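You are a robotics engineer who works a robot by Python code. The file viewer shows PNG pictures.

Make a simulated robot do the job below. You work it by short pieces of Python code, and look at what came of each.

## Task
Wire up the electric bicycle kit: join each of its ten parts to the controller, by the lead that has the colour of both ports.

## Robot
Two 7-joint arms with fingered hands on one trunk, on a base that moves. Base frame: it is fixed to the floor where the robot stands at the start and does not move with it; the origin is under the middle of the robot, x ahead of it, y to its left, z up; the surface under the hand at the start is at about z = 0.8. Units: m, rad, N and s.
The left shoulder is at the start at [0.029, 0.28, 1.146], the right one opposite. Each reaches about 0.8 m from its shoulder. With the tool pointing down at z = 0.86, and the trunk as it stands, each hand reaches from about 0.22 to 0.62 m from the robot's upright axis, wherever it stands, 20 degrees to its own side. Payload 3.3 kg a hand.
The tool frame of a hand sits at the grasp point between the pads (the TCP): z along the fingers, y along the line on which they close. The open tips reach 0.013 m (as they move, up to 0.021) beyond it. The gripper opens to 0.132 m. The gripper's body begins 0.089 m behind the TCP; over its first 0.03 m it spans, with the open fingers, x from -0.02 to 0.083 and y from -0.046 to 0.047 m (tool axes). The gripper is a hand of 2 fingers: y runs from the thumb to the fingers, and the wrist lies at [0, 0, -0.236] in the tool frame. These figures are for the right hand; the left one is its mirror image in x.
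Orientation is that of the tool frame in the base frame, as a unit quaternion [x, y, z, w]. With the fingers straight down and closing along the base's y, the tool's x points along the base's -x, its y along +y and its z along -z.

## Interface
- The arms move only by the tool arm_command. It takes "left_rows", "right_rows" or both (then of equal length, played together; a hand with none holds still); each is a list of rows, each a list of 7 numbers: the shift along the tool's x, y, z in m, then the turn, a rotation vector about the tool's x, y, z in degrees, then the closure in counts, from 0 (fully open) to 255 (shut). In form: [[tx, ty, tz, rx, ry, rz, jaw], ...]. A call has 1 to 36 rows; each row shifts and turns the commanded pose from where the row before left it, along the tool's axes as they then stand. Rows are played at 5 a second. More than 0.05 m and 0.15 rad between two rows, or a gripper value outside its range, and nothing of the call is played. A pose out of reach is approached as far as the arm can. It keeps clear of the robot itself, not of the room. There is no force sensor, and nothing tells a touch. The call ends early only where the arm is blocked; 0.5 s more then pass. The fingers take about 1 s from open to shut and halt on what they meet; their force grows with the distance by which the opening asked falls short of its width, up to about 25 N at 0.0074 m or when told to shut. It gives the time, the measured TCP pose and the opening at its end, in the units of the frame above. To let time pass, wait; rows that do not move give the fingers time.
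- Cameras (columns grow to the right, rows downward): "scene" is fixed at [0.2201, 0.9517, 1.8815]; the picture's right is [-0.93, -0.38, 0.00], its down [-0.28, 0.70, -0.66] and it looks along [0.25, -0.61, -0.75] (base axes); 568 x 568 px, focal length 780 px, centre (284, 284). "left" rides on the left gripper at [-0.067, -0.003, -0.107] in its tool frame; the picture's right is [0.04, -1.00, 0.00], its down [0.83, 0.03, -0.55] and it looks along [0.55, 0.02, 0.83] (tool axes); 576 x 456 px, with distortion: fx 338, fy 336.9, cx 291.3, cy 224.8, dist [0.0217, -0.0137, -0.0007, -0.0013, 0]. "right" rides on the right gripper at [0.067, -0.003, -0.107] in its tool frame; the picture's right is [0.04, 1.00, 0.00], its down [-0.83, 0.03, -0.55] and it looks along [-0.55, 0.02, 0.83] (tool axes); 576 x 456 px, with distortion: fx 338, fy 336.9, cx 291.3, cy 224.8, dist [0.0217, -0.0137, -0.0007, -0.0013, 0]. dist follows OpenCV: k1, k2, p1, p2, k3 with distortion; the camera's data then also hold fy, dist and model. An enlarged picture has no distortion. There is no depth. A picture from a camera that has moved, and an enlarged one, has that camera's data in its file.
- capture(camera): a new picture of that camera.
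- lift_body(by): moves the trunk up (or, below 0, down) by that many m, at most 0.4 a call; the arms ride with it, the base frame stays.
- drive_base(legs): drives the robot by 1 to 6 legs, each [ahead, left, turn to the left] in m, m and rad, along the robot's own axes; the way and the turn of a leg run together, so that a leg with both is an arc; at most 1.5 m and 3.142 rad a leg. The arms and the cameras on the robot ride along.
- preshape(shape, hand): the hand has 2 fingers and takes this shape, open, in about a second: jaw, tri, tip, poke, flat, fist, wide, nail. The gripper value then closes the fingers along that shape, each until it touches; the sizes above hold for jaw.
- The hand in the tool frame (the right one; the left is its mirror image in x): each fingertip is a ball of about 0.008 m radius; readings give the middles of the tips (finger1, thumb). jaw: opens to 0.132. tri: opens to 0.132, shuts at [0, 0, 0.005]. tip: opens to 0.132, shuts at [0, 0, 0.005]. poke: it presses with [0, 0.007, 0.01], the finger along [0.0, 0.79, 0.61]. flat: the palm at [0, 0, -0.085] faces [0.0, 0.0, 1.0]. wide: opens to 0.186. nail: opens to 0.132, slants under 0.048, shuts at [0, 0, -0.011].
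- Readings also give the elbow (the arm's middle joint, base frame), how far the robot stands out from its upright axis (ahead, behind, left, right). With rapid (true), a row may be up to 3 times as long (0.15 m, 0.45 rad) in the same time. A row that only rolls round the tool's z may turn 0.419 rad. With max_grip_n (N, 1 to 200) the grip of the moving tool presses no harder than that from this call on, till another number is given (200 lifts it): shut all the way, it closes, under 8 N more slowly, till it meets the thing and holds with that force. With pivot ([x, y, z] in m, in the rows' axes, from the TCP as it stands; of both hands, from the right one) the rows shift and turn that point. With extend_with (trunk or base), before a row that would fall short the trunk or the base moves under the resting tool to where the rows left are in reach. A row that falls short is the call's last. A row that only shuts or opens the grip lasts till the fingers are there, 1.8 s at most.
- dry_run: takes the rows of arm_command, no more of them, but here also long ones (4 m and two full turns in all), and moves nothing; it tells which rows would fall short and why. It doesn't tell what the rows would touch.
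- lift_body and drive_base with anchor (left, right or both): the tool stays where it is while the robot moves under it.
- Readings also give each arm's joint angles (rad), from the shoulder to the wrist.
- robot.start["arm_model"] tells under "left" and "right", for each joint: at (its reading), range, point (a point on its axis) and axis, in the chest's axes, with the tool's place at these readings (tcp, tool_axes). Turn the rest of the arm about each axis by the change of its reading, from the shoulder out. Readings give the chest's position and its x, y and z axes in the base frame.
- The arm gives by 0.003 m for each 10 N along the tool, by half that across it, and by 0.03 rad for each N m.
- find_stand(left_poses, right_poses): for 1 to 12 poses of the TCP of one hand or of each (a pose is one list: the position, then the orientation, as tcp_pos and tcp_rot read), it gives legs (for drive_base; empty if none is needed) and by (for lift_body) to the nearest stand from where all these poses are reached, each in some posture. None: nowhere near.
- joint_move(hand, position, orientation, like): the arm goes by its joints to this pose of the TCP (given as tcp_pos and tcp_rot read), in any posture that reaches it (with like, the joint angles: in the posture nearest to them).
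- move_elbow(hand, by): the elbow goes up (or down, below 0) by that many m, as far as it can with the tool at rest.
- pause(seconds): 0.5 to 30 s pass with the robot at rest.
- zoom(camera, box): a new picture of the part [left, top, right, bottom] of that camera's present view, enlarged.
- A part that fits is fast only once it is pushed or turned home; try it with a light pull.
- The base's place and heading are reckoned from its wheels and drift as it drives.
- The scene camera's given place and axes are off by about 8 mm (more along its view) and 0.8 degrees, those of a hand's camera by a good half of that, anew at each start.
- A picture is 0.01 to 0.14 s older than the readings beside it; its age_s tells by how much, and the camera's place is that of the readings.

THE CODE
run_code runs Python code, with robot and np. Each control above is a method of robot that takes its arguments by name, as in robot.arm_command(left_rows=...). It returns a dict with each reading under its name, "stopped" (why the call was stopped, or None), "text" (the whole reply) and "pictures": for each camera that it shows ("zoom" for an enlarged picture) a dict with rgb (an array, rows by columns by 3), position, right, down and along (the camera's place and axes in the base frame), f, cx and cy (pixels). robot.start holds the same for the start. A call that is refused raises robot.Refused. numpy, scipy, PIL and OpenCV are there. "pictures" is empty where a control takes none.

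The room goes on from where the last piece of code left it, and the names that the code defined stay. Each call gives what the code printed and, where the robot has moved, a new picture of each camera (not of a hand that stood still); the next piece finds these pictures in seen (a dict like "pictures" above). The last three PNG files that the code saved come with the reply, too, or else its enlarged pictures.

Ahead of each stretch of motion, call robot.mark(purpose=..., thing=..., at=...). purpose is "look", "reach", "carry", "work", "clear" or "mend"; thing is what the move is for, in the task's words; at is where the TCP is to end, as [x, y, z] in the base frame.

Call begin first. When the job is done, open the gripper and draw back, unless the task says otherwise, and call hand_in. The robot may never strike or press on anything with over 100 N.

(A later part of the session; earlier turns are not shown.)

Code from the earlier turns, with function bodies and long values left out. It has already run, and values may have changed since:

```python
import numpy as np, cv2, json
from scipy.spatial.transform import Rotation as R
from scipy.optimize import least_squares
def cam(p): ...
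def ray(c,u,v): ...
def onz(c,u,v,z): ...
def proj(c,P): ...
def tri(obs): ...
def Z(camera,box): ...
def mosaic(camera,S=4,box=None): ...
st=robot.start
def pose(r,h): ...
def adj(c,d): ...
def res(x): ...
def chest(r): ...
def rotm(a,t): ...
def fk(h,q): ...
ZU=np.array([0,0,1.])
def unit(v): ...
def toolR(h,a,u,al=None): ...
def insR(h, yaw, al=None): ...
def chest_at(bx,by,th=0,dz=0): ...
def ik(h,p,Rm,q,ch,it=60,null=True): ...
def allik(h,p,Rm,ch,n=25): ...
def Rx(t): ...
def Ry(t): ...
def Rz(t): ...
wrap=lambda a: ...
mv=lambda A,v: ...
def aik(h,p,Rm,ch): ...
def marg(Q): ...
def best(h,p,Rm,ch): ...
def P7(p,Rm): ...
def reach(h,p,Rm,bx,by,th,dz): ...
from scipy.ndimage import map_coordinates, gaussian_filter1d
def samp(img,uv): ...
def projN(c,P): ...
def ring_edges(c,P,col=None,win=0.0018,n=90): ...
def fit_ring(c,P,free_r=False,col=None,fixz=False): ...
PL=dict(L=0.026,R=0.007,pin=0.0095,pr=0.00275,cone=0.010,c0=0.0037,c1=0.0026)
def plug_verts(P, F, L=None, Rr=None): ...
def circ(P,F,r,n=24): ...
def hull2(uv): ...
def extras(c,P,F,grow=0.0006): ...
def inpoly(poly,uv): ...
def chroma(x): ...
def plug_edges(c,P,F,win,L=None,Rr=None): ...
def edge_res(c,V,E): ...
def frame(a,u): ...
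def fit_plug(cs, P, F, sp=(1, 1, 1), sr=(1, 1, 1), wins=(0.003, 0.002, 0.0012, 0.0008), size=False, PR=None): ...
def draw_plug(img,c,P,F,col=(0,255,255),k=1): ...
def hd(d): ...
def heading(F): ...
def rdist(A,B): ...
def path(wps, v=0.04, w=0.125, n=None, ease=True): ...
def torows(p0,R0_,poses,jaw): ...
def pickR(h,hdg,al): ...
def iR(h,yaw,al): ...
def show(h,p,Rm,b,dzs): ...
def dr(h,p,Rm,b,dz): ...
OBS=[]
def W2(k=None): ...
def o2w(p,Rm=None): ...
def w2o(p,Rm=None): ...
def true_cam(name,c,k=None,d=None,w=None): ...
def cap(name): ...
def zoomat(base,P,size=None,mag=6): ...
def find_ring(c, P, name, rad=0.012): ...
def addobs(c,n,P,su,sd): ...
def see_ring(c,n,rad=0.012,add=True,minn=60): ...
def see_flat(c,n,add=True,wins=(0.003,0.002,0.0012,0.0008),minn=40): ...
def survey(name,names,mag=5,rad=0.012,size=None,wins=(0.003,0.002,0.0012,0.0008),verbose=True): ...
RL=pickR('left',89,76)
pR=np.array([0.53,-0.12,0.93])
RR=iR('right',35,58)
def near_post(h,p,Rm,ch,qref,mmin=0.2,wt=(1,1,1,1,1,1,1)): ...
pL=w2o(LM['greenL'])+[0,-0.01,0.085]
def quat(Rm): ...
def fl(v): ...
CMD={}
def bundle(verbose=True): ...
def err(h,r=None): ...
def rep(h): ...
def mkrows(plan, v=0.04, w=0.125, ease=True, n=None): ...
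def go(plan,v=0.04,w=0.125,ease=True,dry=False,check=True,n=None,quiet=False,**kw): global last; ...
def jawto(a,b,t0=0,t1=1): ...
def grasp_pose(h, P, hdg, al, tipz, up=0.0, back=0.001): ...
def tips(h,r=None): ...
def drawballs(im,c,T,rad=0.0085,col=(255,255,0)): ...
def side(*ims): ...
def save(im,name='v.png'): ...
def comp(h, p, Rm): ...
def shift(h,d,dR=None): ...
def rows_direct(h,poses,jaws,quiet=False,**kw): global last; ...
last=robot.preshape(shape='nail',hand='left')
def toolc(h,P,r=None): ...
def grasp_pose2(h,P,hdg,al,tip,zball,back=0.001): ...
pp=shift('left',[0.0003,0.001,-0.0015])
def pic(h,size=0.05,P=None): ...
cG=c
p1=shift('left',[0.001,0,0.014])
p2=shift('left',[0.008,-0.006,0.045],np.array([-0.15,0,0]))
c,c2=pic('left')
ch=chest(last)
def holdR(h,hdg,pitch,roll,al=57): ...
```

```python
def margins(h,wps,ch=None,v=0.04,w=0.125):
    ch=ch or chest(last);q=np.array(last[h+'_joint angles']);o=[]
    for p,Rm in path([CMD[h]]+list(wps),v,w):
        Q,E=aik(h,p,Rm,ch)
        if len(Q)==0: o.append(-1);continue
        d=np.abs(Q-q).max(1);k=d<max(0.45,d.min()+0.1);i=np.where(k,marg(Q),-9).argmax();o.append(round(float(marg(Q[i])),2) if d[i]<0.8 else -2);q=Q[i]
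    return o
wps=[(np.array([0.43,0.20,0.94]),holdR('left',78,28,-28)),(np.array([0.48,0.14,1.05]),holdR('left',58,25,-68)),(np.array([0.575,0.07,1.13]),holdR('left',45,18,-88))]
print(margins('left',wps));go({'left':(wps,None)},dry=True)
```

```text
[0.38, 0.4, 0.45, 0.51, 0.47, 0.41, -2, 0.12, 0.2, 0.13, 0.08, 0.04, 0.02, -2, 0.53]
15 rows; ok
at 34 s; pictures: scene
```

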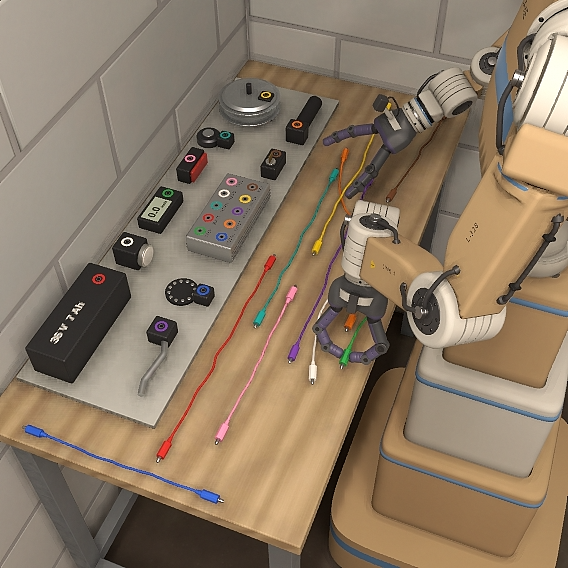

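```python
robot.mark(purpose='carry',thing='green lead',at=[0.575,0.07,1.13])
go({'left':(wps,None)},v=0.032,w=0.11,max_grip_n=9)
print(last['left_fingertips'],last['left_joint angles'])
c,c2=pic('left');save(side(c['rgb'],c2['rgb']))
```

```text
left t 37.8 p [0.5742, 0.0681, 1.1292] err mm/mrad [-0.8 -1.9 -0.8] [ 5.  5. -2.] w 0.0069 marg -0.02 stop None
[[-0.0012, 0.0102, -0.0113], [0.0006, -0.013, -0.0129]] [1.461, -0.065, -2.531, 2.033, -0.304, -1.871, 3.023]
at 38 s; pictures: scene, left, v.png
```

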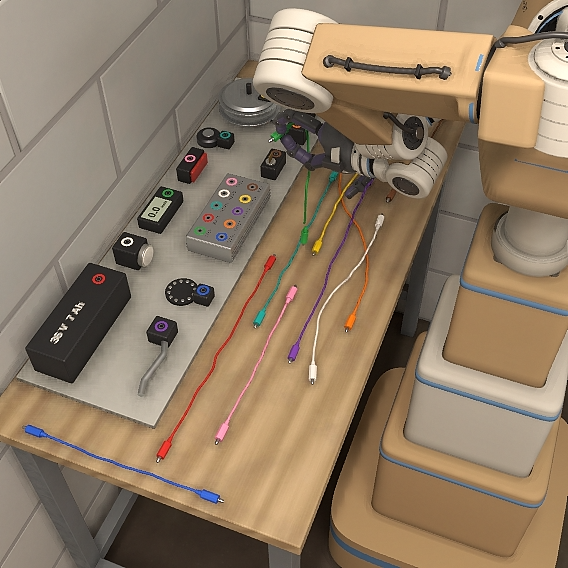

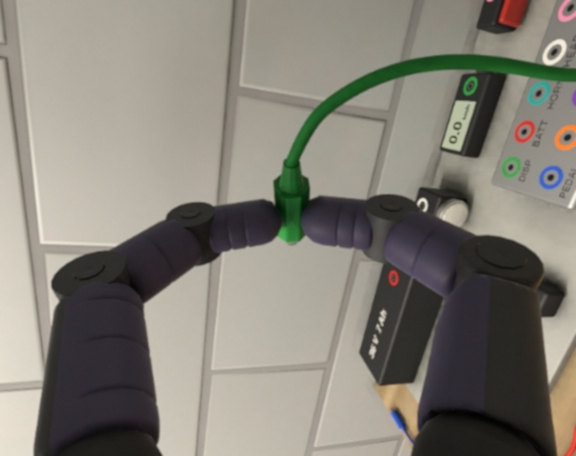

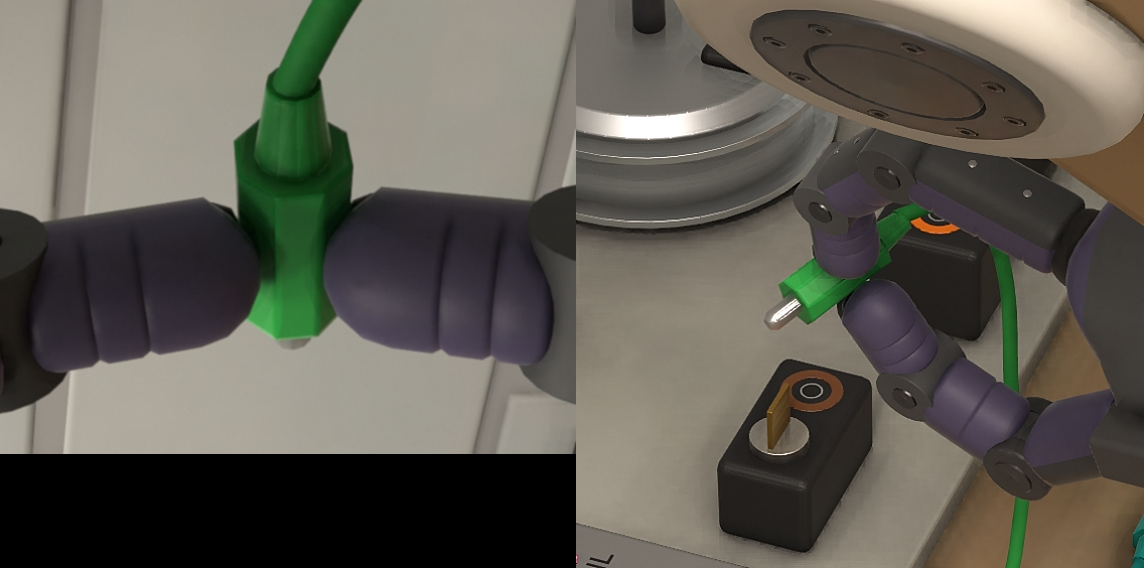

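```python
bS=cap('scene');bR=cap('right')
cS=true_cam('scene',Z('scene',[258,175,353,270]))
save(side(bR['rgb'],cS['rgb']))
print(last['t'])
```

```text
37.8
at 41 s; pictures: v.png
```

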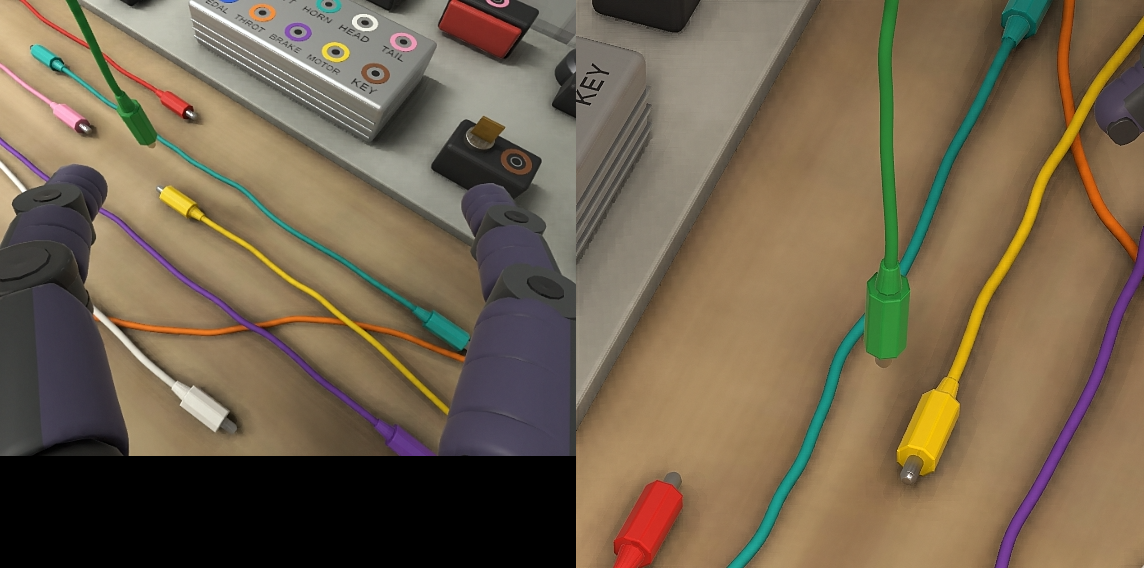

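```python
P,e=tri([(bR,137,123),(cS,311,316)]);print(P,e)
cR_=zoomat(bR,P,size=0.06)
def fit_free(cs,P,F,rolls=(0,15,30),**kw):
    res_=[fit_plug(cs,P,F@R.from_rotvec([np.radians(a),0,0]).as_matrix(),**kw) for a in rolls];res_=[o for o in res_ if o]
    return max(res_,key=lambda o:o['n']/(0.05+o['rms']))
def ov(c,o):
    im=c['rgb'].copy();draw_plug(im,c,o['P'],o['F']);return im
oB=fit_free([cR_,cS],P,frame(-ZU,[-1,0,0]),sp=(.01,.01,.01),sr=(0.5,0.3,0.3));print(oB['P'],oB['F'].round(3),oB['n'],oB['N'],oB['rms'])
cS2=zoomat(bS,P);cR2=zoomat(bR,P,size=0.06)
oB2=fit_free([cR2,cS2],oB['P'],oB['F'],sp=(.01,.01,.01),sr=(0.5,0.3,0.3));print(oB2['P'],oB2['F'].round(3),oB2['n'],oB2['N'],oB2['rms'])
cL=zoomat(cap('left'),tips('left').mean(0),size=0.05)
save(side(ov(cR2,oB2),ov(cS2,oB2),cL['rgb']))
```

```text
[ 0.54500599 -0.00283916  0.87462205] [2.1000264331121663e-05, 2.1000264330990695e-05]
[ 0.54435334 -0.00186604  0.87666222] [[ 0.03  -0.961 -0.273]
 [-0.029 -0.274  0.961]
 [-0.999 -0.021 -0.036]] 145 201 0.09915537771385008
[ 5.44346292e-01 -2.58618840e-04  8.75140599e-01] [[ 0.036 -0.971  0.236]
 [-0.011  0.235  0.972]
 [-0.999 -0.037 -0.002]] 165 187 0.08813726411410562
at 42 s; pictures: v.png
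```

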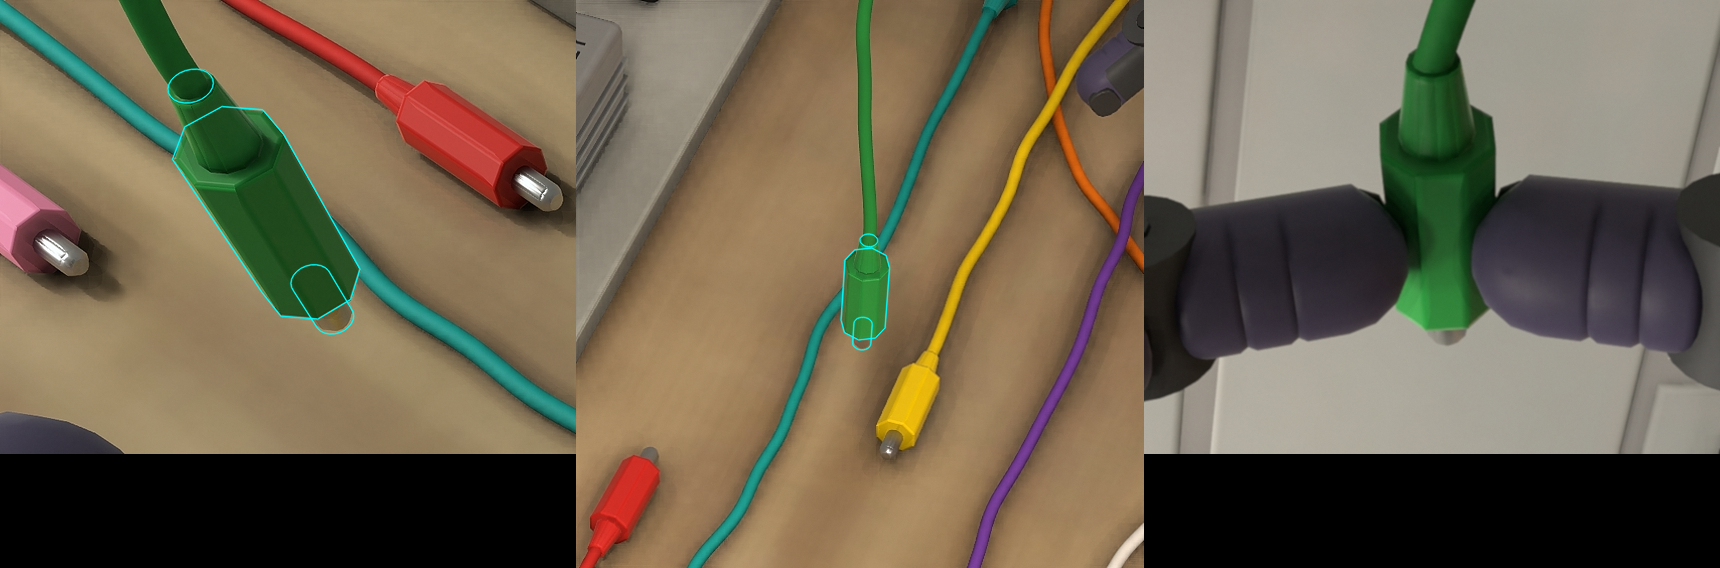

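```python
def air_pose(h,P,F,yaw,al,tip,dback=0.0,along=0.002):
    # closing axis on the pair of flats nearest to the wished yaw
    sg=1 if h=='left' else -1;y=np.radians(yaw);uw=np.array([-np.cos(y),sg*np.sin(y),0])
    us=[rotm(F[:,0],k*np.pi/4)@F[:,1] for k in range(8)];u=max(us,key=lambda x:x@uw)
    Rm=toolR(h,F[:,0],u,np.radians(al));ball=P-F[:,0]*along+u*dback
    return w2o(ball-Rm@np.array(tip),Rm)
JT=[0,0,0.0045]
robot.mark(purpose='reach',thing='green lead, other end',at=fl(w2o(oB2['P'])))
g1=air_pose('right',oB2['P'],oB2['F'],30,55,JT,dback=0.022)
mid=air_pose('right',oB2['P']+[0,-0.012,0.012],oB2['F'],30,55,JT,dback=0.045)
go({'right':([mid,g1],jawto(0,196,0,0.75))},v=0.022)
print(last['right_fingertips'],last['right_joint angles'])
cR_=zoomat(cap('right'),oB2['P'],size=0.06);cS=zoomat(cap('scene'),oB2['P'])
oB=fit_free([cR_,cS],oB2['P'],oB2['F'],sp=(.01,.01,.01),sr=(0.5,0.3,0.3));print(oB['P'],oB['F'].round(3),oB['n'],oB['N'],oB['rms'])
im=ov(cR_,oB);drawballs(im,cR_,tips('right'));save(side(im,ov(cS,oB)))
```

```text
right t 45.0 p [0.5222, -0.0122, 0.8798] err mm/mrad [1.4 0.1 0.7] [-1.  1. -2.] w 0.0297 marg 0.53 stop None
[[0.0006, 0.0222, 0.0051], [-0.0004, -0.0235, 0.0053]] [0.042, 0.129, -1.112, 1.218, 0.435, -0.234, 1.862]
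[ 0.54473362 -0.00110827  0.87148152] [[ 0.035 -0.912  0.408]
 [-0.018  0.407  0.913]
 [-0.999 -0.039 -0.002]] 93 122 0.09922132368776362
at 45 s; pictures: scene, right, v.png
```

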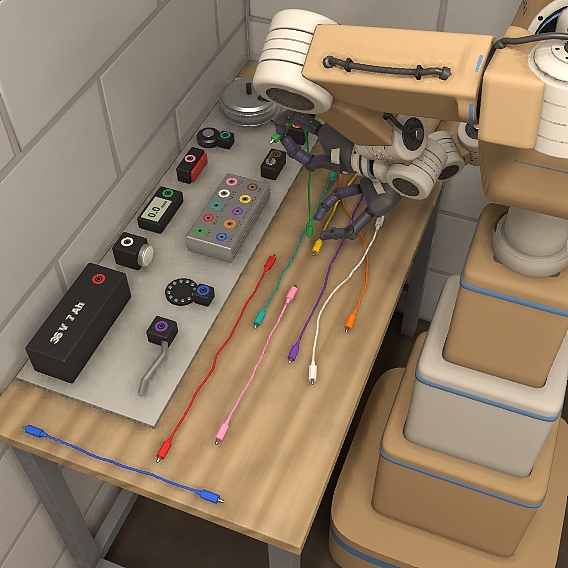

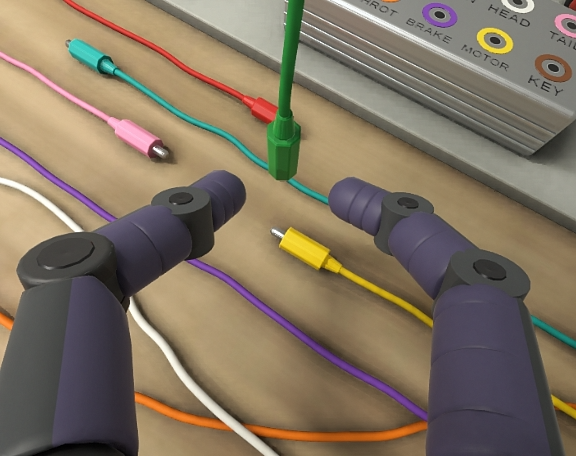

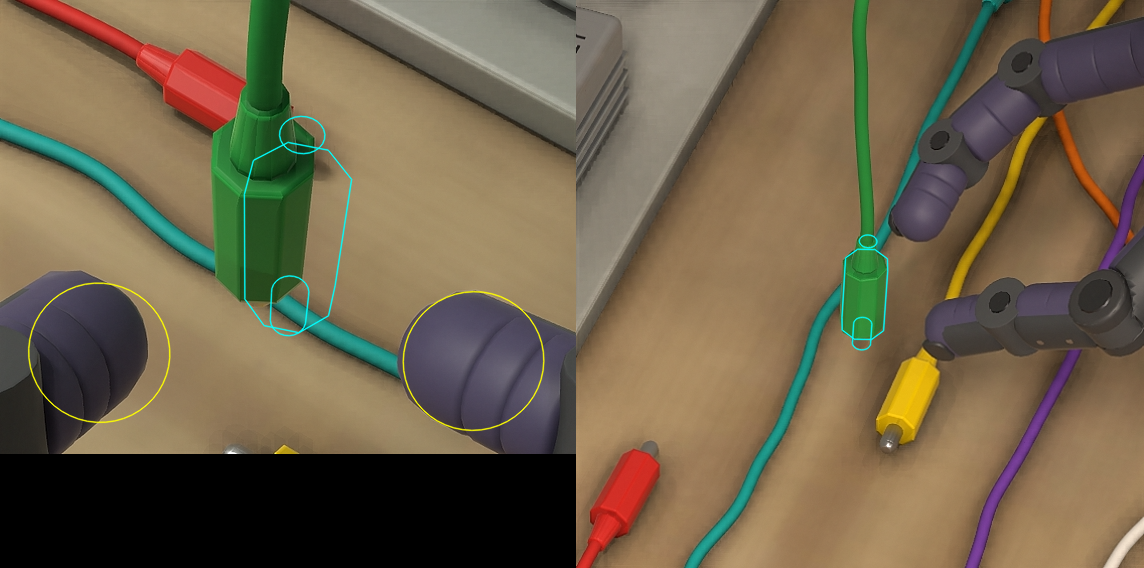

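```python
PCOL=dict(green=(45,135,50),white=(215,208,195),purple=(115,48,150),orange=(235,115,30),teal=(30,150,140),yellow=(220,180,20),red=(205,45,40),pink=(240,130,160),blue=(45,90,200),brown=(105,58,32))
def cmask(img,col):
    x=cv2.GaussianBlur(img,(0,0),1.2).astype(np.float32);sg=dict(white=0.06,brown=0.09).get(col,0.14)
    m=np.exp(-(np.linalg.norm(chroma(x)-chroma(PCOL[col]),axis=-1)/sg)**2)
    b=np.linalg.norm(x,axis=-1)
    if col=='white': m*=np.clip((b-150)/80,0,1)
    if col=='brown': m*=np.clip((230-b)/60,0,1)
    return m.astype(np.float32)
def coarse(c,P,F,col,rad=0.015):
    m=cmask(c['rgb'],col);sc=c['f']/((P-c['p'])@c['M'][2]);u0=proj(c,P)
    a=F[:,0];body=hull2(projN(c,plug_verts(P,F)))-u0;cone=hull2(projN(c,np.r_[circ(P-a*0.013,F,PL['c0']),circ(P-a*0.023,F,PL['c1'])]))-u0
    n=int(0.028*sc);T=np.zeros((2*n+1,2*n+1),np.uint8)
    for pl_ in(body,cone): cv2.fillPoly(T,[np.round(pl_+n).astype(np.int32)],1)
    k=max(3,int(0.005*sc))|1;N=cv2.dilate(T,np.ones((k,k),np.uint8))-T
    mp=np.pad(m,n,constant_values=0.2);s_=cv2.matchTemplate(mp,(T/T.sum()-N/N.sum()).astype(np.float32),cv2.TM_CCORR)
    yy,xx=np.mgrid[:s_.shape[0],:s_.shape[1]];s_[np.hypot(xx-u0[0],yy-u0[1])>rad*sc]=-9
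    i,j=np.unravel_index(s_.argmax(),s_.shape);return (j+.5,i+.5),float(s_.max())
def model_pts(c,P,F,D):
    # edge points (plug frame a,u,w), their tangents, and whether they lie on the outline
    L,Rr,c0,c1,cl=D;e=(c['p']-P)@F;th=np.pi/8+np.arange(8)*np.pi/4;vx=np.c_[np.cos(th),np.sin(th)];ph=np.arange(8)*np.pi/4;nf=np.c_[np.cos(ph),np.sin(ph)]
    vis=nf@e[1:]-Rr*np.cos(np.pi/8)>0.08*np.linalg.norm(e);visany=nf@e[1:]-Rr*np.cos(np.pi/8)>0;rear=e[0]<-L/2;front=e[0]>L/2
    out=[] # kind, params
    for k in range(8):
        v1,v2=visany[k],visany[(k+1)%8]
        if (v1!=v2) or (vis[k] and vis[(k+1)%8]):
            for t in np.linspace(-0.44,0.44,16): out.append((0,t,*vx[k],1,0,0,v1!=v2))
        for sg,fv in((-1,rear),(1,front)):
            if visany[k] or fv:
                a,b=vx[k-1],vx[k];d=unit(b-a)
                for t in np.linspace(0.2,0.8,5): out.append((0,sg*0.5,*(a+t*(b-a)),0,*d,visany[k]!=fv))
    p0=np.arctan2(e[2],e[1]);sl=(c0-c1)/cl;cs_=(c0+sl*(e[0]+L/2))/np.hypot(e[1],e[2])
    if abs(cs_)<0.95:
        for sg in(1,-1):
            q=p0+sg*np.arccos(cs_)
            for t in np.linspace(0.15,0.92,8): out.append((1,t,np.cos(q),np.sin(q),-1,-sl*np.cos(q),-sl*np.sin(q),0))
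    if rear:
        for q in p0+np.linspace(-1.3,1.3,11):
            out.append((1,1,np.cos(q),np.sin(q),0,-np.sin(q),np.cos(q),0));out.append((1,0,np.cos(q),np.sin(q),0,-np.sin(q),np.cos(q),0))
    return np.array(out,float)
def mp3(M,D):
    L,Rr,c0,c1,cl=D;k=M[:,0]==1;r=np.where(k,c0+(c1-c0)*M[:,1],Rr)
    return np.c_[np.where(k,-L/2-cl*M[:,1],L*M[:,1]),M[:,2]*r,M[:,3]*r]
def segd(o,X,a,b):
    # distance of the sight lines o->X from the segment a-b, where it is nearer than X
    S=a+np.linspace(0,1,8)[:,None]*(b-a);d=X-o;ln=np.linalg.norm(d,axis=1);d=d/ln[:,None];t=(S-o)@d.T
    ds=np.sqrt(np.maximum(((S-o)**2).sum(1)[:,None]-t*t,0));return np.where(t<ln+0.006,ds,1).min(0)
def find_edges(c,P,F,D,win,col,occ):
    M=model_pts(c,P,F,D);X=P+mp3(M,D)@F.T;uv=projN(c,X);tn=projN(c,X+M[:,4:7]@F.T*1e-3)-uv;tl=np.linalg.norm(tn,axis=1);tn/=tl[:,None];nr=np.c_[tn[:,1],-tn[:,0]]
    sc=c['f']/((P-c['p'])@c['M'][2]);cen=proj(c,P);nr*=np.sign(((uv-cen)*nr).sum(1)+1e-9)[:,None]
    pin,cone=extras(c,P,F,0.0003);body=hull2(projN(c,plug_verts(P,F,D[0],D[1])));e=(c['p']-P)@F;ok=tl>0.15*sc*1e-3
    for i in range(len(M)):
        if M[i,0]==0:
            if inpoly(cone,uv[i]) and (M[i,7] or e[0]<-D[0]/2): ok[i]=False
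            if e[0]>D[0]/2 and inpoly(pin,uv[i]): ok[i]=False
        elif e[0]>-D[0]/2 and inpoly(body,uv[i]): ok[i]=False
    for a,b,r in occ: ok&=segd(c['p'],X,a,b)>r
    M,uv,tn,nr=M[ok],uv[ok],tn[ok],nr[ok]
    if 'lg' not in c: c['lg']=np.log(cv2.GaussianBlur(c['rgb'].astype(np.float32),(0,0),0.8)+25)
    ts=np.linspace(-win,win,41)*sc;G=uv[:,None,None,:]+ts[None,:,None,None]*nr[:,None,None,:]+np.array([-.4,0,.4])[None,None,:,None]*sc*1e-3*tn[:,None,None,:]
    pr=samp(c['lg'],G).mean(2);bad=np.isnan(pr).any((1,2));pr[bad]=0
    pr=gaussian_filter1d(pr,1.0,axis=1,mode='nearest');g=np.linalg.norm(np.gradient(pr,axis=1),axis=2)/(ts[1]-ts[0])*sc*1e-3
    wt=np.exp(-0.5*(ts/ts[-1]/0.6)**2);out=[];rgb=np.exp(pr)-25;chh=chroma(np.clip(rgb,0,255))
    inner=samp(c['rgb'].astype(np.float32),cen+(body-cen)*0.45);inner=inner[~np.isnan(inner[:,0])];cm=np.median(chroma(inner),0) if len(inner) else chroma(PCOL[col])
    if np.linalg.norm(cm-chroma(PCOL[col]))>0.15: cm=chroma(PCOL[col])
    dc=np.linalg.norm(chh-cm,axis=2);kk=max(2,int(0.00045/(2*win/40)));ii=np.arange(41);din=dc[:,np.clip(ii-kk,0,40)];dout=dc[:,np.clip(ii+kk,0,40)]
    for i in np.where(~bad)[0]:
        s_=g[i]*wt*(np.minimum(din[i],dout[i])<0.22)
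        if M[i,7]: s_=s_*np.clip(0.25+(dout[i]-din[i])/0.08,0.1,1)
        elif M[i,0]==0: s_=s_*(np.maximum(din[i],dout[i])<0.25)
        j=s_.argmax()
        if j<1 or j>39 or s_[j]<0.12 or g[i,j]<max(g[i,j-1],g[i,j+1])*0.85: continue
        a,b=j,j
        while a>0 and g[i,a-1]>0.55*g[i,j] and j-a<8: a-=1
        while b<40 and g[i,b+1]>0.55*g[i,j] and b-j<8: b+=1
        w=g[i,a:b+1]-0.55*g[i,j];out.append((*M[i],*(uv[i]+nr[i]*(w@ts[a:b+1]/w.sum())),*nr[i],sc,1 if M[i,7] else 0.7))
    return np.array(out)
def fit2(cs,P,F,col,occ=(),sp=(.01,.01,.01),sr=(.5,.3,.3),wins=(0.002,0.0014,0.0009,0.0006),dims=False,PR=None):
    P0=np.array(P,float);F0=F.copy();x=np.zeros(11);PR=np.eye(3) if PR is None else PR;D0=np.array([PL[k] for k in('L','R','c0','c1','cone')])
    st_=lambda x:(P0+PR@x[:3],F0@R.from_rotvec(x[3:6]).as_matrix(),D0+x[6:]);sig=np.r_[sp,sr,[1e-3 if dims else 1e-7]*5];nx=11 if dims else 6
    for win in wins:
        Es=[find_edges(c,*st_(x),win,col,occ) for c in cs]
        if sum(len(E) for E in Es)<12: return None
        def f(x):
            P,F,D=st_(x);return np.concatenate([((E[:,8:10]-projN(c,P+mp3(E,D)@F.T))*E[:,10:12]).sum(1)/E[:,12]*1e3*E[:,13]*min(1,E[0,12]/7000)**0.7 for c,E in zip(cs,Es) if len(E)])
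        fs=max(0.08,win*1e3/7)
        def g(y):
            x=np.r_[y,np.zeros(11-nx)];r=f(x);return np.r_[np.sign(r)*fs*np.sqrt(np.log1p((r/fs)**2)),0.25*x/sig]
        o=least_squares(g,x[:nx],x_scale=([1e-3]*3+[0.05]*3+[1e-3]*5)[:nx],max_nfev=25);x=np.r_[o.x,np.zeros(11-nx)]
    r=f(x);P,F,D=st_(x);return dict(P=P,F=F,D=D,n=int((np.abs(r)<0.12).sum()),N=len(r),rms=float(r[np.abs(r)<0.3].std()),Es=Es,cs=cs,score=float(np.exp(-(r/0.12)**2).sum()))
def fit_air(cs,P,F,col,rad=0.015,rolls=(0,15,30),**kw):
    if rad:
        hits=[(c,*coarse(c,P,F,col,rad)[0]) for c in cs]
        P=tri(hits)[0] if len(cs)>1 else cs[0]['p']+ray(*hits[0])*np.linalg.norm(P-cs[0]['p'])
    rs_=[fit2(cs,P,F@R.from_rotvec([np.radians(a),0,0]).as_matrix(),col,**kw) for a in rolls];rs_=[o for o in rs_ if o]
    return max(rs_,key=lambda o:o['score'])
def ov(c,o):
    im=c['rgb'].copy();D=o['D'] if 'D' in o else np.array([PL[k] for k in('L','R','c0','c1','cone')])
    M=model_pts(c,o['P'],o['F'],D)
    for u,v in projN(c,o['P']+mp3(M,D)@o['F'].T):
        if 0<=u<im.shape[1] and 0<=v<im.shape[0]: cv2.circle(im,(int(round((u-.5)*16)),int(round((v-.5)*16))),14,(0,255,255),-1,cv2.LINE_AA,4)
    return im
oB=fit_air([cR_,cS],oB2['P'],oB2['F'],'green');print(oB['P'],oB['F'].round(3),oB['n'],oB['N'],oB['rms'])
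o3=fit2([cR_,cS],oB['P'],oB['F'],'green',dims=True,wins=(0.0009,0.0006,0.0005));print(o3['D']*1e3,o3['n'],o3['N'],o3['rms'])
o4=fit2([cR2,cS2],oB2['P'],oB2['F'],'green',dims=True);print(o4['D']*1e3,o4['n'],o4['N'],o4['rms'])
save(side(ov(cR_,o3),ov(cS,o3)))
```

```text
[0.54365457 0.00363214 0.87647951] [[ 0.034 -0.976  0.216]
 [-0.005  0.216  0.976]
 [-0.999 -0.034  0.003]] 210 297 0.10257149243389083
[25.82706291  6.5824015   4.17727022  2.51551367 10.06048012] 259 307 0.08522025758236818
[25.83265271  6.58265064  3.82178494  2.66105509 10.068756  ] 255 309 0.09656814590327154
at 45 s; pictures: v.png
```

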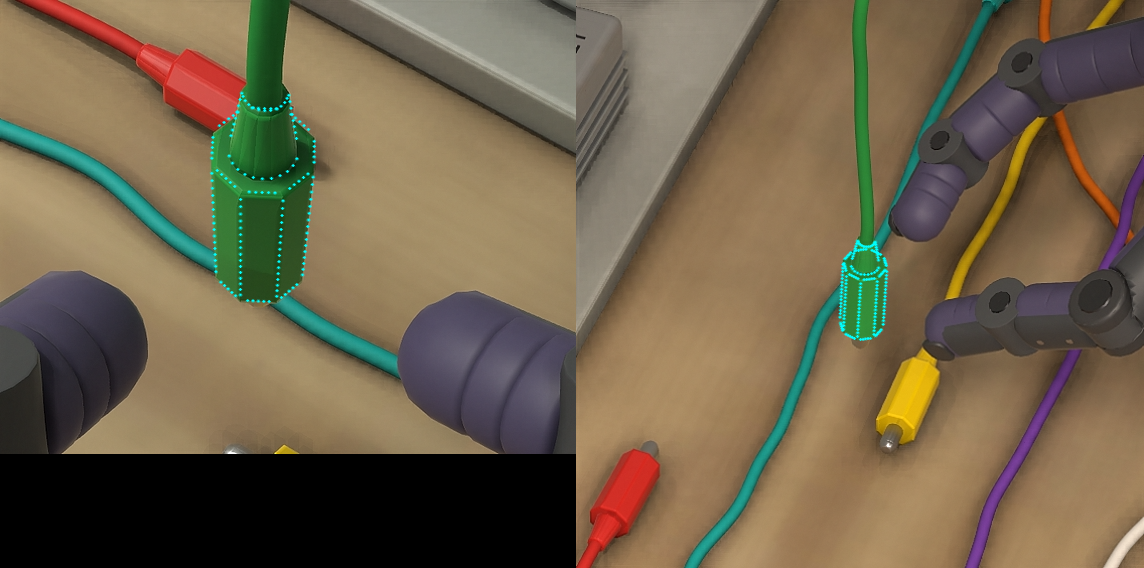

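```python
PL.update(L=0.02585,R=0.0066,c0=0.00415,c1=0.00252,cone=0.01005)
oB=fit_air([cR_,cS],o3['P'],o3['F'],'green',rad=0,rolls=(0,))
g2=air_pose('right',oB['P'],oB['F'],30,55,JT,dback=-0.0005,along=0.002)
go({'right':([comp('right',*g2)],None)},v=0.012)
def occl(h,r=None):
    r=r or last;p,Rm=o2w(*pose(r,h));T=tips(h,r);sl=np.radians(70 if r[h+'_shape']=='nail' else 38)
    return [(t,t+0.03*(sg*np.sin(sl)*Rm[:,1]-np.cos(sl)*Rm[:,2]),0.0092) for t,sg in zip(T,(1,-1))]
cR_=zoomat(cap('right'),oB['P'],size=0.05)
oB=fit_air([cR_],oB['P'],oB['F'],'green',rad=0.008,rolls=(0,),occ=occl('right'))
def rel(h,o):
    # plug against the middle of the fingertips: along the plug (to the pin), toward the hand, along the closing axis; alpha
    p,Rm=o2w(*pose(last,h));a=o['F'][:,0];u=unit(-Rm[:,2]+a*(a@Rm[:,2]));d=o['P']-tips(h).mean(0)
    roll=np.degrees(np.arctan2(u@o['F'][:,2],u@o['F'][:,1]));roll=(roll+22.5)%45-22.5
    return 'along %.1f tohand %.1f side %.1f mm; alpha %.1f sidetilt %.1f roll %.1f; n %d/%d rms %.2f'%(d@a*1e3,d@u*1e3,d@Rm[:,1]*1e3,np.degrees(np.arccos(a@Rm[:,2])),np.degrees(np.arcsin(a@Rm[:,1])),roll,o['n'],o['N'],o['rms'])
print(oB['P'],rel('right',oB));im=ov(cR_,oB);drawballs(im,cR_,tips('right'),0.008);save(im)
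```

```text
right t 46.1 p [0.5379, 0.0033, 0.8797] err mm/mrad [ 0.1 -0.  -0.5] [-4.  1.  1.] w 0.0297 marg 0.48 stop None
[0.54428352 0.00364795 0.88826858] along -11.2 tohand -1.9 side 2.0 mm; alpha 50.1 sidetilt -0.3 roll -4.2; n 42/80 rms 0.13
at 46 s; pictures: scene, right, v.png
```

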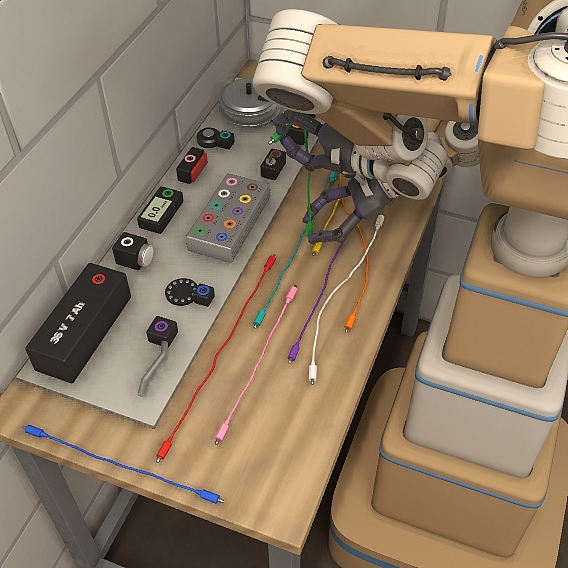

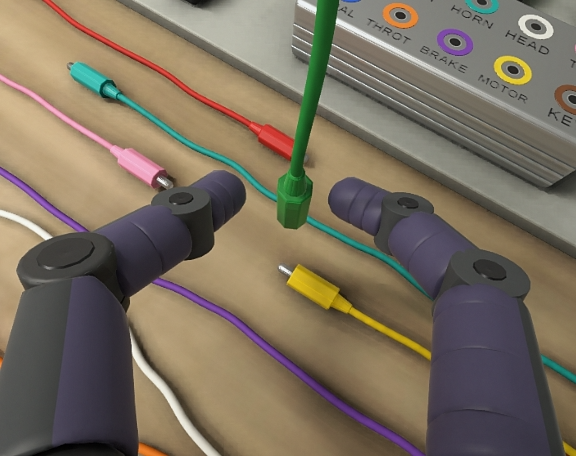

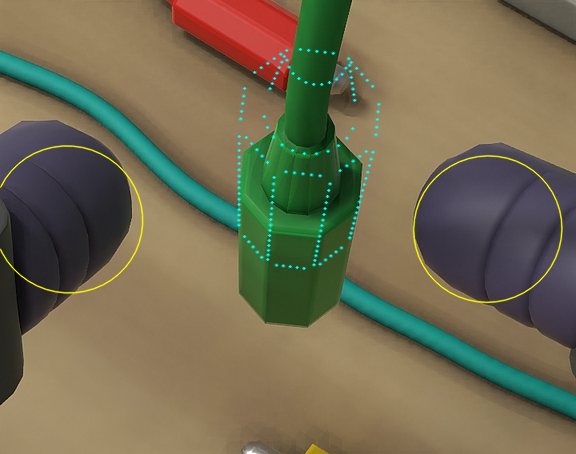

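```python
def cmask(img,col,ref=None):
    x=cv2.GaussianBlur(img,(0,0),1.2).astype(np.float32);sg=dict(white=0.06,brown=0.09,green=0.22,teal=0.2,blue=0.2,pink=0.11).get(col,0.15)
    m=np.exp(-(np.linalg.norm(chroma(x)-chroma(PCOL[col]),axis=-1)/sg)**4)
    b=np.linalg.norm(x,axis=-1)
    if col=='white': m*=np.clip((b-120)/80,0,1)
    if col=='brown': m*=np.clip((230-b)/60,0,1)
    return m.astype(np.float32)
def coarse(c,P,F,col,rad=0.015):
    m=cmask(c['rgb'],col);sc=c['f']/((P-c['p'])@c['M'][2]);u0=proj(c,P)
    a=F[:,0];body=hull2(projN(c,plug_verts(P,F)))-u0;cone=hull2(projN(c,np.r_[circ(P-a*0.013,F,PL['c0']),circ(P-a*0.023,F,PL['c1'])]))-u0
    cab=hull2(projN(c,np.r_[circ(P-a*0.023,F,0.003),circ(P-a*0.04,F,0.006)]))-u0
    n=int(0.028*sc);T=np.zeros((2*n+1,2*n+1),np.uint8);K=T.copy()
    for pl_ in(body,cone): cv2.fillPoly(T,[np.round(pl_+n).astype(np.int32)],1)
    cv2.fillPoly(K,[np.round(cab+n).astype(np.int32)],1)
    k=max(3,int(0.006*sc))|1;N=(cv2.dilate(T,np.ones((k,k),np.uint8))-T)*(1-K)
    mp=np.pad(m,n,constant_values=0.2);s_=cv2.matchTemplate(mp,(T/T.sum()-N/N.sum()).astype(np.float32),cv2.TM_CCORR)
    yy,xx=np.mgrid[:s_.shape[0],:s_.shape[1]];s_[np.hypot(xx-u0[0],yy-u0[1])>rad*sc]=-9
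    i,j=np.unravel_index(s_.argmax(),s_.shape);return (j+.5,i+.5),float(s_.max())
def fit_air(cs,P,F,col,rad=0.015,rolls=(0,15,30),tilts=(0,),axis=None,**kw):
    rs_=[]
    for t in tilts:
        Ft=F if t==0 else rotm(axis,np.radians(t))@F;Ps=[P]
        if rad:
            hits=[(c,*coarse(c,P,Ft,col,rad)[0]) for c in cs]
            Ps.append(tri(hits)[0] if len(cs)>1 else cs[0]['p']+ray(*hits[0])*np.linalg.norm(P-cs[0]['p']))
        rs_+=[fit2(cs,p,Ft@R.from_rotvec([np.radians(a),0,0]).as_matrix(),col,wins=(0.002,0.0012),**kw) for a in rolls for p in Ps]
    rs_=sorted([o for o in rs_ if o],key=lambda o:-o['score'])[:2]
    rs_=[fit2(cs,o['P'],o['F'],col,wins=(0.0014,0.0009,0.0006),**kw) for o in rs_]
    return max([o for o in rs_ if o],key=lambda o:o['score'])
oB=fit_air([cR_],o3['P'],o3['F'],'green',rad=0.008,rolls=(0,),occ=occl('right'));print(oB['P'],rel('right',oB))
u=unit(-CMD['right'][1][:,2]*[1,1,0])
pp=shift('right',u*0.001)
rows_direct('right',[pp]*3,[210,225,255],max_grip_n=10)
print(last['right_fingertips'])
cR_=zoomat(cap('right'),oB['P'],size=0.05);cS=zoomat(cap('scene'),oB['P'])
oB=fit_air([cR_],oB['P'],oB['F'],'green',rad=0.008,rolls=(0,15,-15),occ=occl('right'));print(oB['P'],rel('right',oB))
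save(side(ov(cR_,oB),ov(cS,oB)))
```

```text
[0.54402457 0.003099   0.87447471] along 2.5 tohand -0.1 side 2.0 mm; alpha 54.5 sidetilt 0.2 roll -4.1; n 97/127 rms 0.09
right t 48.2 p [0.5367, 0.003, 0.882] err mm/mrad [-0.2  0.2  1.8] [-3.  4.  1.] w 0.0 marg 0.49 stop None
[[-0.0007, 0.0079, 0.0063], [0.0004, -0.0071, 0.0047]]
[0.55236785 0.01135893 0.87266809] along 7.1 tohand -12.2 side -1.4 mm; alpha 51.5 sidetilt -0.3 roll -2.8; n 55/75 rms 0.10
at 49 s; pictures: scene, right, v.png
```

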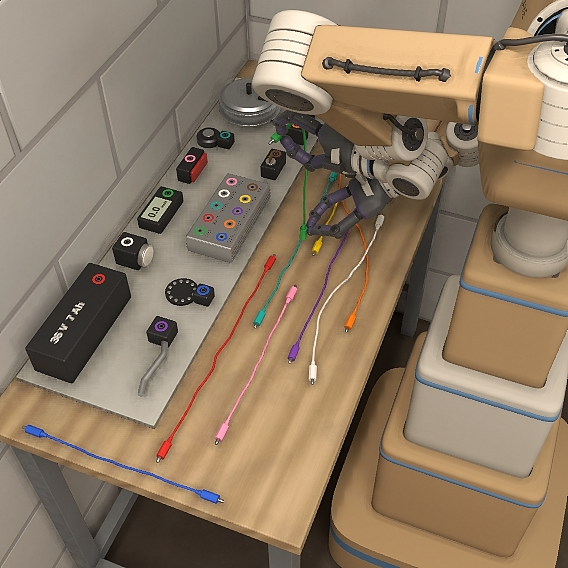

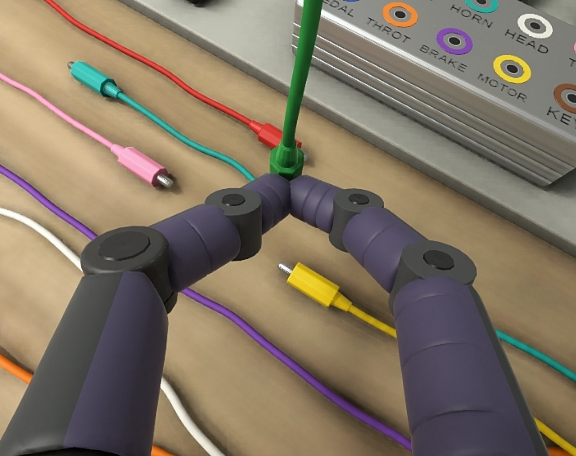

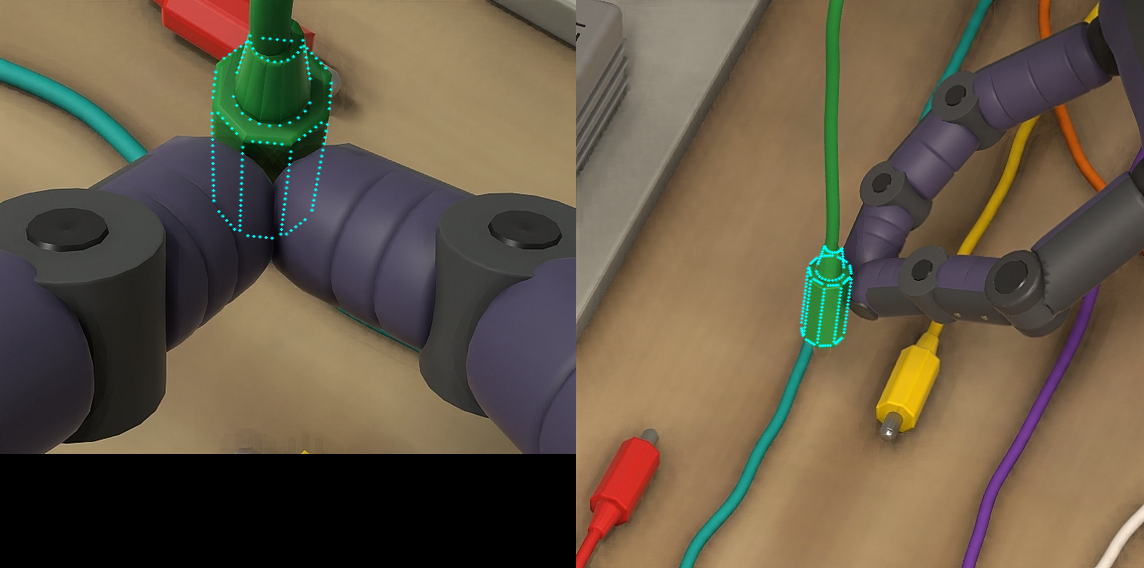

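```python
def inhand(h,col,al=60,prev=None,rad=0.006,extra=(),rolls=(0,15,30),tilts=(0,-10,10),show=True):
    p,Rm=o2w(*pose(last,h));cdir=Rm[:,0]*(1 if h=='right' else -1)
    if prev is None:
        a=np.cos(np.radians(al))*Rm[:,2]-np.sin(np.radians(al))*cdir;F=frame(a,-Rm[:,2]);P=tips(h).mean(0)+a*0.002-F[:,1]*0.002
    else: P,F=p+Rm@prev['Pt'],Rm@prev['Ft']
    c=zoomat(cap(h),P,size=0.045)
    o=fit_air([c]+list(extra),P,F,col,rad=0 if extra else rad,rolls=rolls,tilts=tilts,axis=Rm[:,1],occ=occl(h))
    o['Pt']=Rm.T@(o['P']-p);o['Ft']=Rm.T@o['F'];o['c']=c
    if show: print(h,rel(h,o),'Pt',(o['Pt']*1e3).round(1))
    return o
cS=zoomat(cap('scene'),tips('left').mean(0))
hL=inhand('left','green',68);hL2=inhand('left','green',prev=hL,extra=[cS],tilts=(0,),rolls=(0,))
save(side(ov(hL['c'],hL),ov(cS,hL2)));print(last['left_fingertips'],last['left_width'])
```

```text
left along 2.7 tohand -5.2 side 0.1 mm; alpha 77.6 sidetilt 0.0 roll -4.6; n 85/111 rms 0.09 Pt [ 1.1 -1.1 -5.3]
left along 2.1 tohand -4.4 side 0.1 mm; alpha 76.6 sidetilt 0.2 roll -4.5; n 92/127 rms 0.10 Pt [ 0.6 -1.1 -6.1]
[[-0.0012, 0.0102, -0.0113], [0.0003, -0.0126, -0.0106]] 0.0062
at 50 s; pictures: v.png
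```

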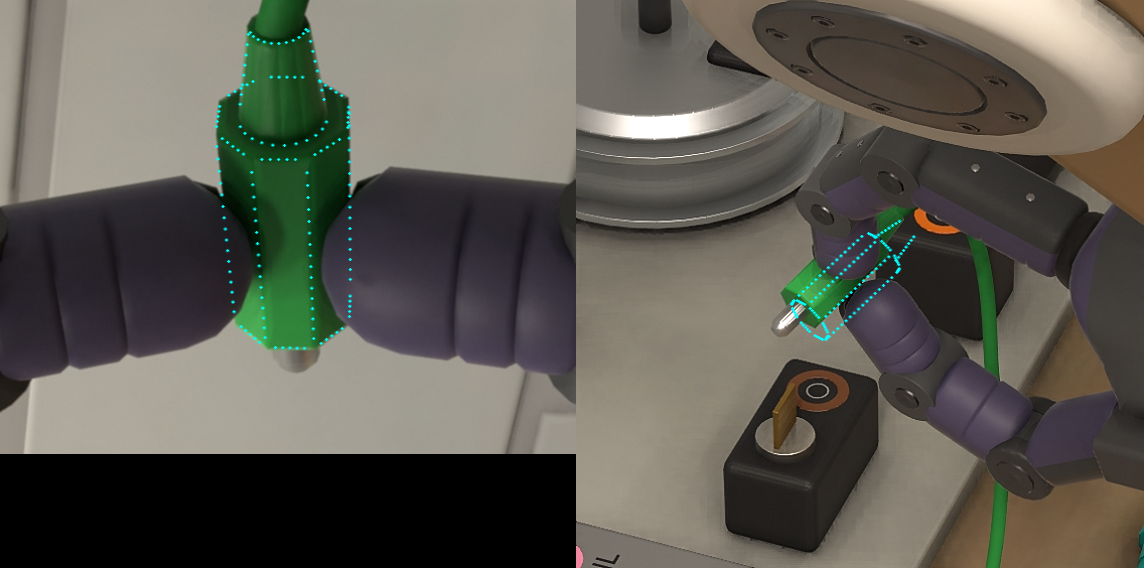

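```python
robot.mark(purpose='mend',thing='green lead, other end',at=fl(CMD['right'][0]))
p1=shift('right',-u*0.002+[0,0,-0.001]);p2=shift('right',-u*0.004+[0,0,-0.002])
rows_direct('right',[p1,p2,p2,p2],[207]*4,max_grip_n=4)
def hang(h,col,o,rad=0.012):
    c=zoomat(cap(h),o['P'],size=0.05);n=fit_air([c],o['P'],o['F'],col,rad=rad,rolls=(0,15,30),occ=occl(h));n['c']=c;print(n['P'].round(4),rel(h,n));return n
oB=hang('right','green',o3);oB=hang('right','green',oB);oB=hang('right','green',oB)
im=ov(oB['c'],oB);drawballs(im,oB['c'],tips('right'),0.008);save(im);print(last['right_fingertips'])
```

```text
right t 51.4 p [0.5392, 0.0049, 0.8773] err mm/mrad [-1.1  0.1 -0.9] [-3.  4.  1.] w 0.0233 marg 0.47 stop None
[0.5524 0.0103 0.8738] along 1.7 tohand -9.2 side 1.0 mm; alpha 52.0 sidetilt -0.8 roll 4.6; n 99/152 rms 0.11
[0.551  0.0075 0.8739] along 1.4 tohand -6.6 side 2.7 mm; alpha 52.7 sidetilt -0.5 roll 4.6; n 98/151 rms 0.11
[0.5511 0.0075 0.8737] along 1.6 tohand -6.7 side 2.8 mm; alpha 52.8 sidetilt -0.6 roll 4.5; n 95/151 rms 0.13
[[0.0004, 0.0199, 0.0052], [0.0002, -0.0213, 0.0044]]
at 52 s; pictures: scene, right, v.png
```

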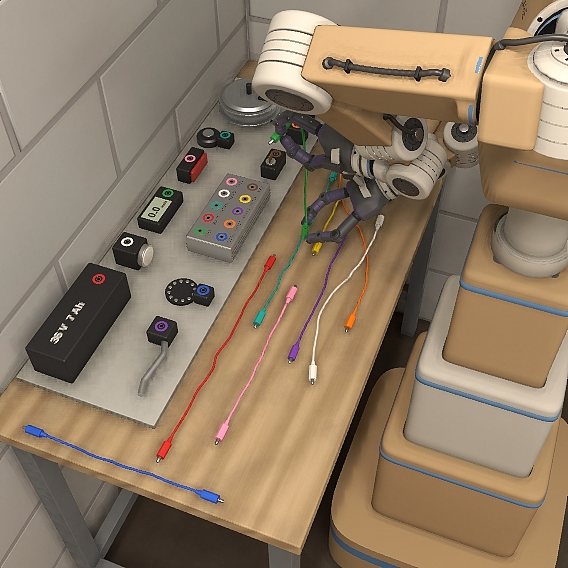

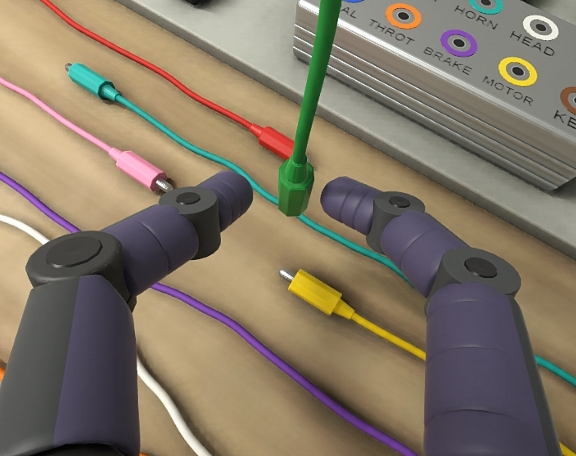

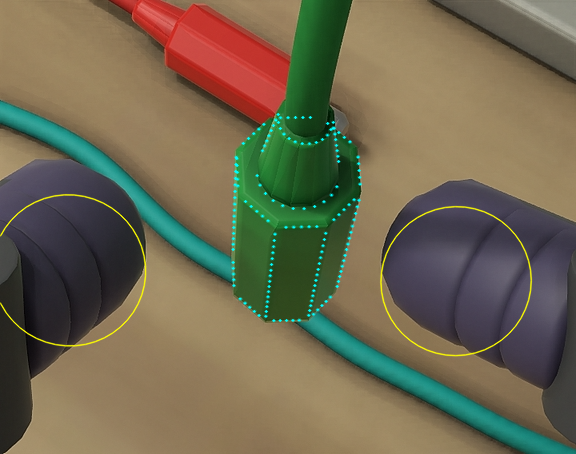

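```python
r=robot.capture(camera='right');print(r.keys())
MOUNT={}
for h in('left','right'):
    p,Rm=pose(st,h);c=cam(st['pictures'][h]);MOUNT[h]=(Rm.T@(c['p']-p),c['M']@Rm);print(h,MOUNT[h][0],MOUNT[h][1].round(4))
def toolof(c):
    t,M=MOUNT[c['name']];Rm=c['M0'].T@M;U,_,Vt=np.linalg.svd(Rm);Rm=U@Vt;return c['p0']-Rm@t,Rm
for c in (oB['c'],cap('right'),cap('left')):
    p,Rm=toolof(c);p2,R2=pose(last,c['name']);print(p.round(4),p2,rdist(Rm,R2),CMD[c['name']][0].round(4))
```

```text
dict_keys(['stopped', 'text', 'taken', 'pictures'])
left [-0.06659375 -0.00247773 -0.10562852] [[ 0.0403 -0.9992  0.0012]
 [ 0.8335  0.033  -0.5515]
 [ 0.551   0.0232  0.8342]]
right [ 0.06561926 -0.00211926 -0.10956496] [[ 4.140e-02  9.992e-01 -3.000e-04]
 [-8.314e-01  3.420e-02 -5.545e-01]
 [-5.541e-01  2.320e-02  8.321e-01]]
[0.5424 0.0064 0.8796] [0.5392 0.0049 0.8773] 0.004483012575707345 [0.5403 0.0048 0.8782]
[0.5424 0.0064 0.8796] [0.5392 0.0049 0.8773] 0.004483012575707345 [0.5403 0.0048 0.8782]
[0.5727 0.0703 1.1298] [0.575  0.0698 1.1293] 0.003419805925019637 [0.575 0.07  1.13 ]
at 52 s; pictures: none, as the robot has not moved
```

```python
seenv=[]
for o in OBS:
    if o['cam']!='scene' and not any(o['cam']==v[0] and np.allclose(o['c']['p'],v[1]) for v in seenv): seenv.append((o['cam'],o['c']['p'],o['c']['M'],o['k']))
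for v in seenv: print(v[0],v[1],v[3])
def mnt(c,p,Rm): return ((Rm.T@(c[0]-np.array(p)))*1e3).round(1)
def Rq(h,M): return M.T@MOUNT[h][1]
known={('left',0.89):([0.3865,0.2274,0.8915],pL,RL),('right',0.93):([0.5309,-0.1212,0.9288],pR,RR)}
for v in seenv:
    Rm=Rq(v[0],v[2]);t=np.array([0.067 if v[0]=='right' else -0.067,-0.003,-0.107]);print(v[0],(v[1]-Rm@t).round(4))
for nm,c in (('cG',cG),('hL',hL['c']),('oB',oB['c']),('cR_',cR_)):
    Rm=Rq(c['name'],c['M0']);t=np.array([0.067 if c['name']=='right' else -0.067,-0.003,-0.107]);print(nm,(c['p0']-Rm@t).round(4))
r=robot.pause(seconds=0.5);print(r['left_tcp_pos'],r['right_tcp_pos'],r['right_fingertips'])
for h in('left','right'):
    c=cap(h);Rm=Rq(h,c['M0']);t=np.array([0.067 if h=='right' else -0.067,-0.003,-0.107]);print(h,(c['p0']-Rm@t).round(4),CMD[h][0].round(4))
last=r
```

```text
right [ 0.3197 -0.1412  1.1807] 0
left [0.5008 0.2295 1.2368] 0
right [ 0.358  -0.1237  1.18  ] 1
left [0.5378 0.2488 1.2378] 1
right [ 0.488  -0.141   1.1791] 2
left [0.6663 0.2298 1.2369] 2
right [ 0.486  -0.1411  1.4689] 2
left [0.6578 0.2302 1.5372] 2
right [ 0.4841 -0.1511  1.0429] 2
left [0.3839 0.1373 0.9761] 2
left [0.3845 0.1082 0.8878] 2
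left [0.3975 0.1287 0.9415] 2
left [0.3832 0.1143 0.8825] 2
right [ 0.3865 -0.1384  1.0736]
left [0.4336 0.2324 1.1299]
right [ 0.4245 -0.1207  1.0727]
left [0.4704 0.2516 1.131 ]
right [ 0.5544 -0.1379  1.0717]
left [0.5988 0.2325 1.1302]
right [ 0.5526 -0.1382  1.3617]
left [0.5932 0.2339 1.4288]
right [ 0.5311 -0.1222  0.9293]
left [0.3879 0.2281 0.8884]
left [0.389  0.2227 0.8348]
left [0.4023 0.2265 0.8617]
left [0.3879 0.2287 0.8292]
cG [0.3906 0.2398 0.799 ]
hL [0.5742 0.0704 1.1299]
oB [0.5404 0.0042 0.8799]
cR_ [0.5365 0.0019 0.8811]
[0.575, 0.0698, 1.1293] [0.5393, 0.0048, 0.8773] [[0.0004, 0.0199, 0.0052], [0.0002, -0.0213, 0.0044]]
left [0.5742 0.0705 1.1299] [0.575 0.07  1.13 ]
right [0.5404 0.0043 0.8799] [0.5403 0.0048 0.8782]
at 53 s; pictures: scene
```

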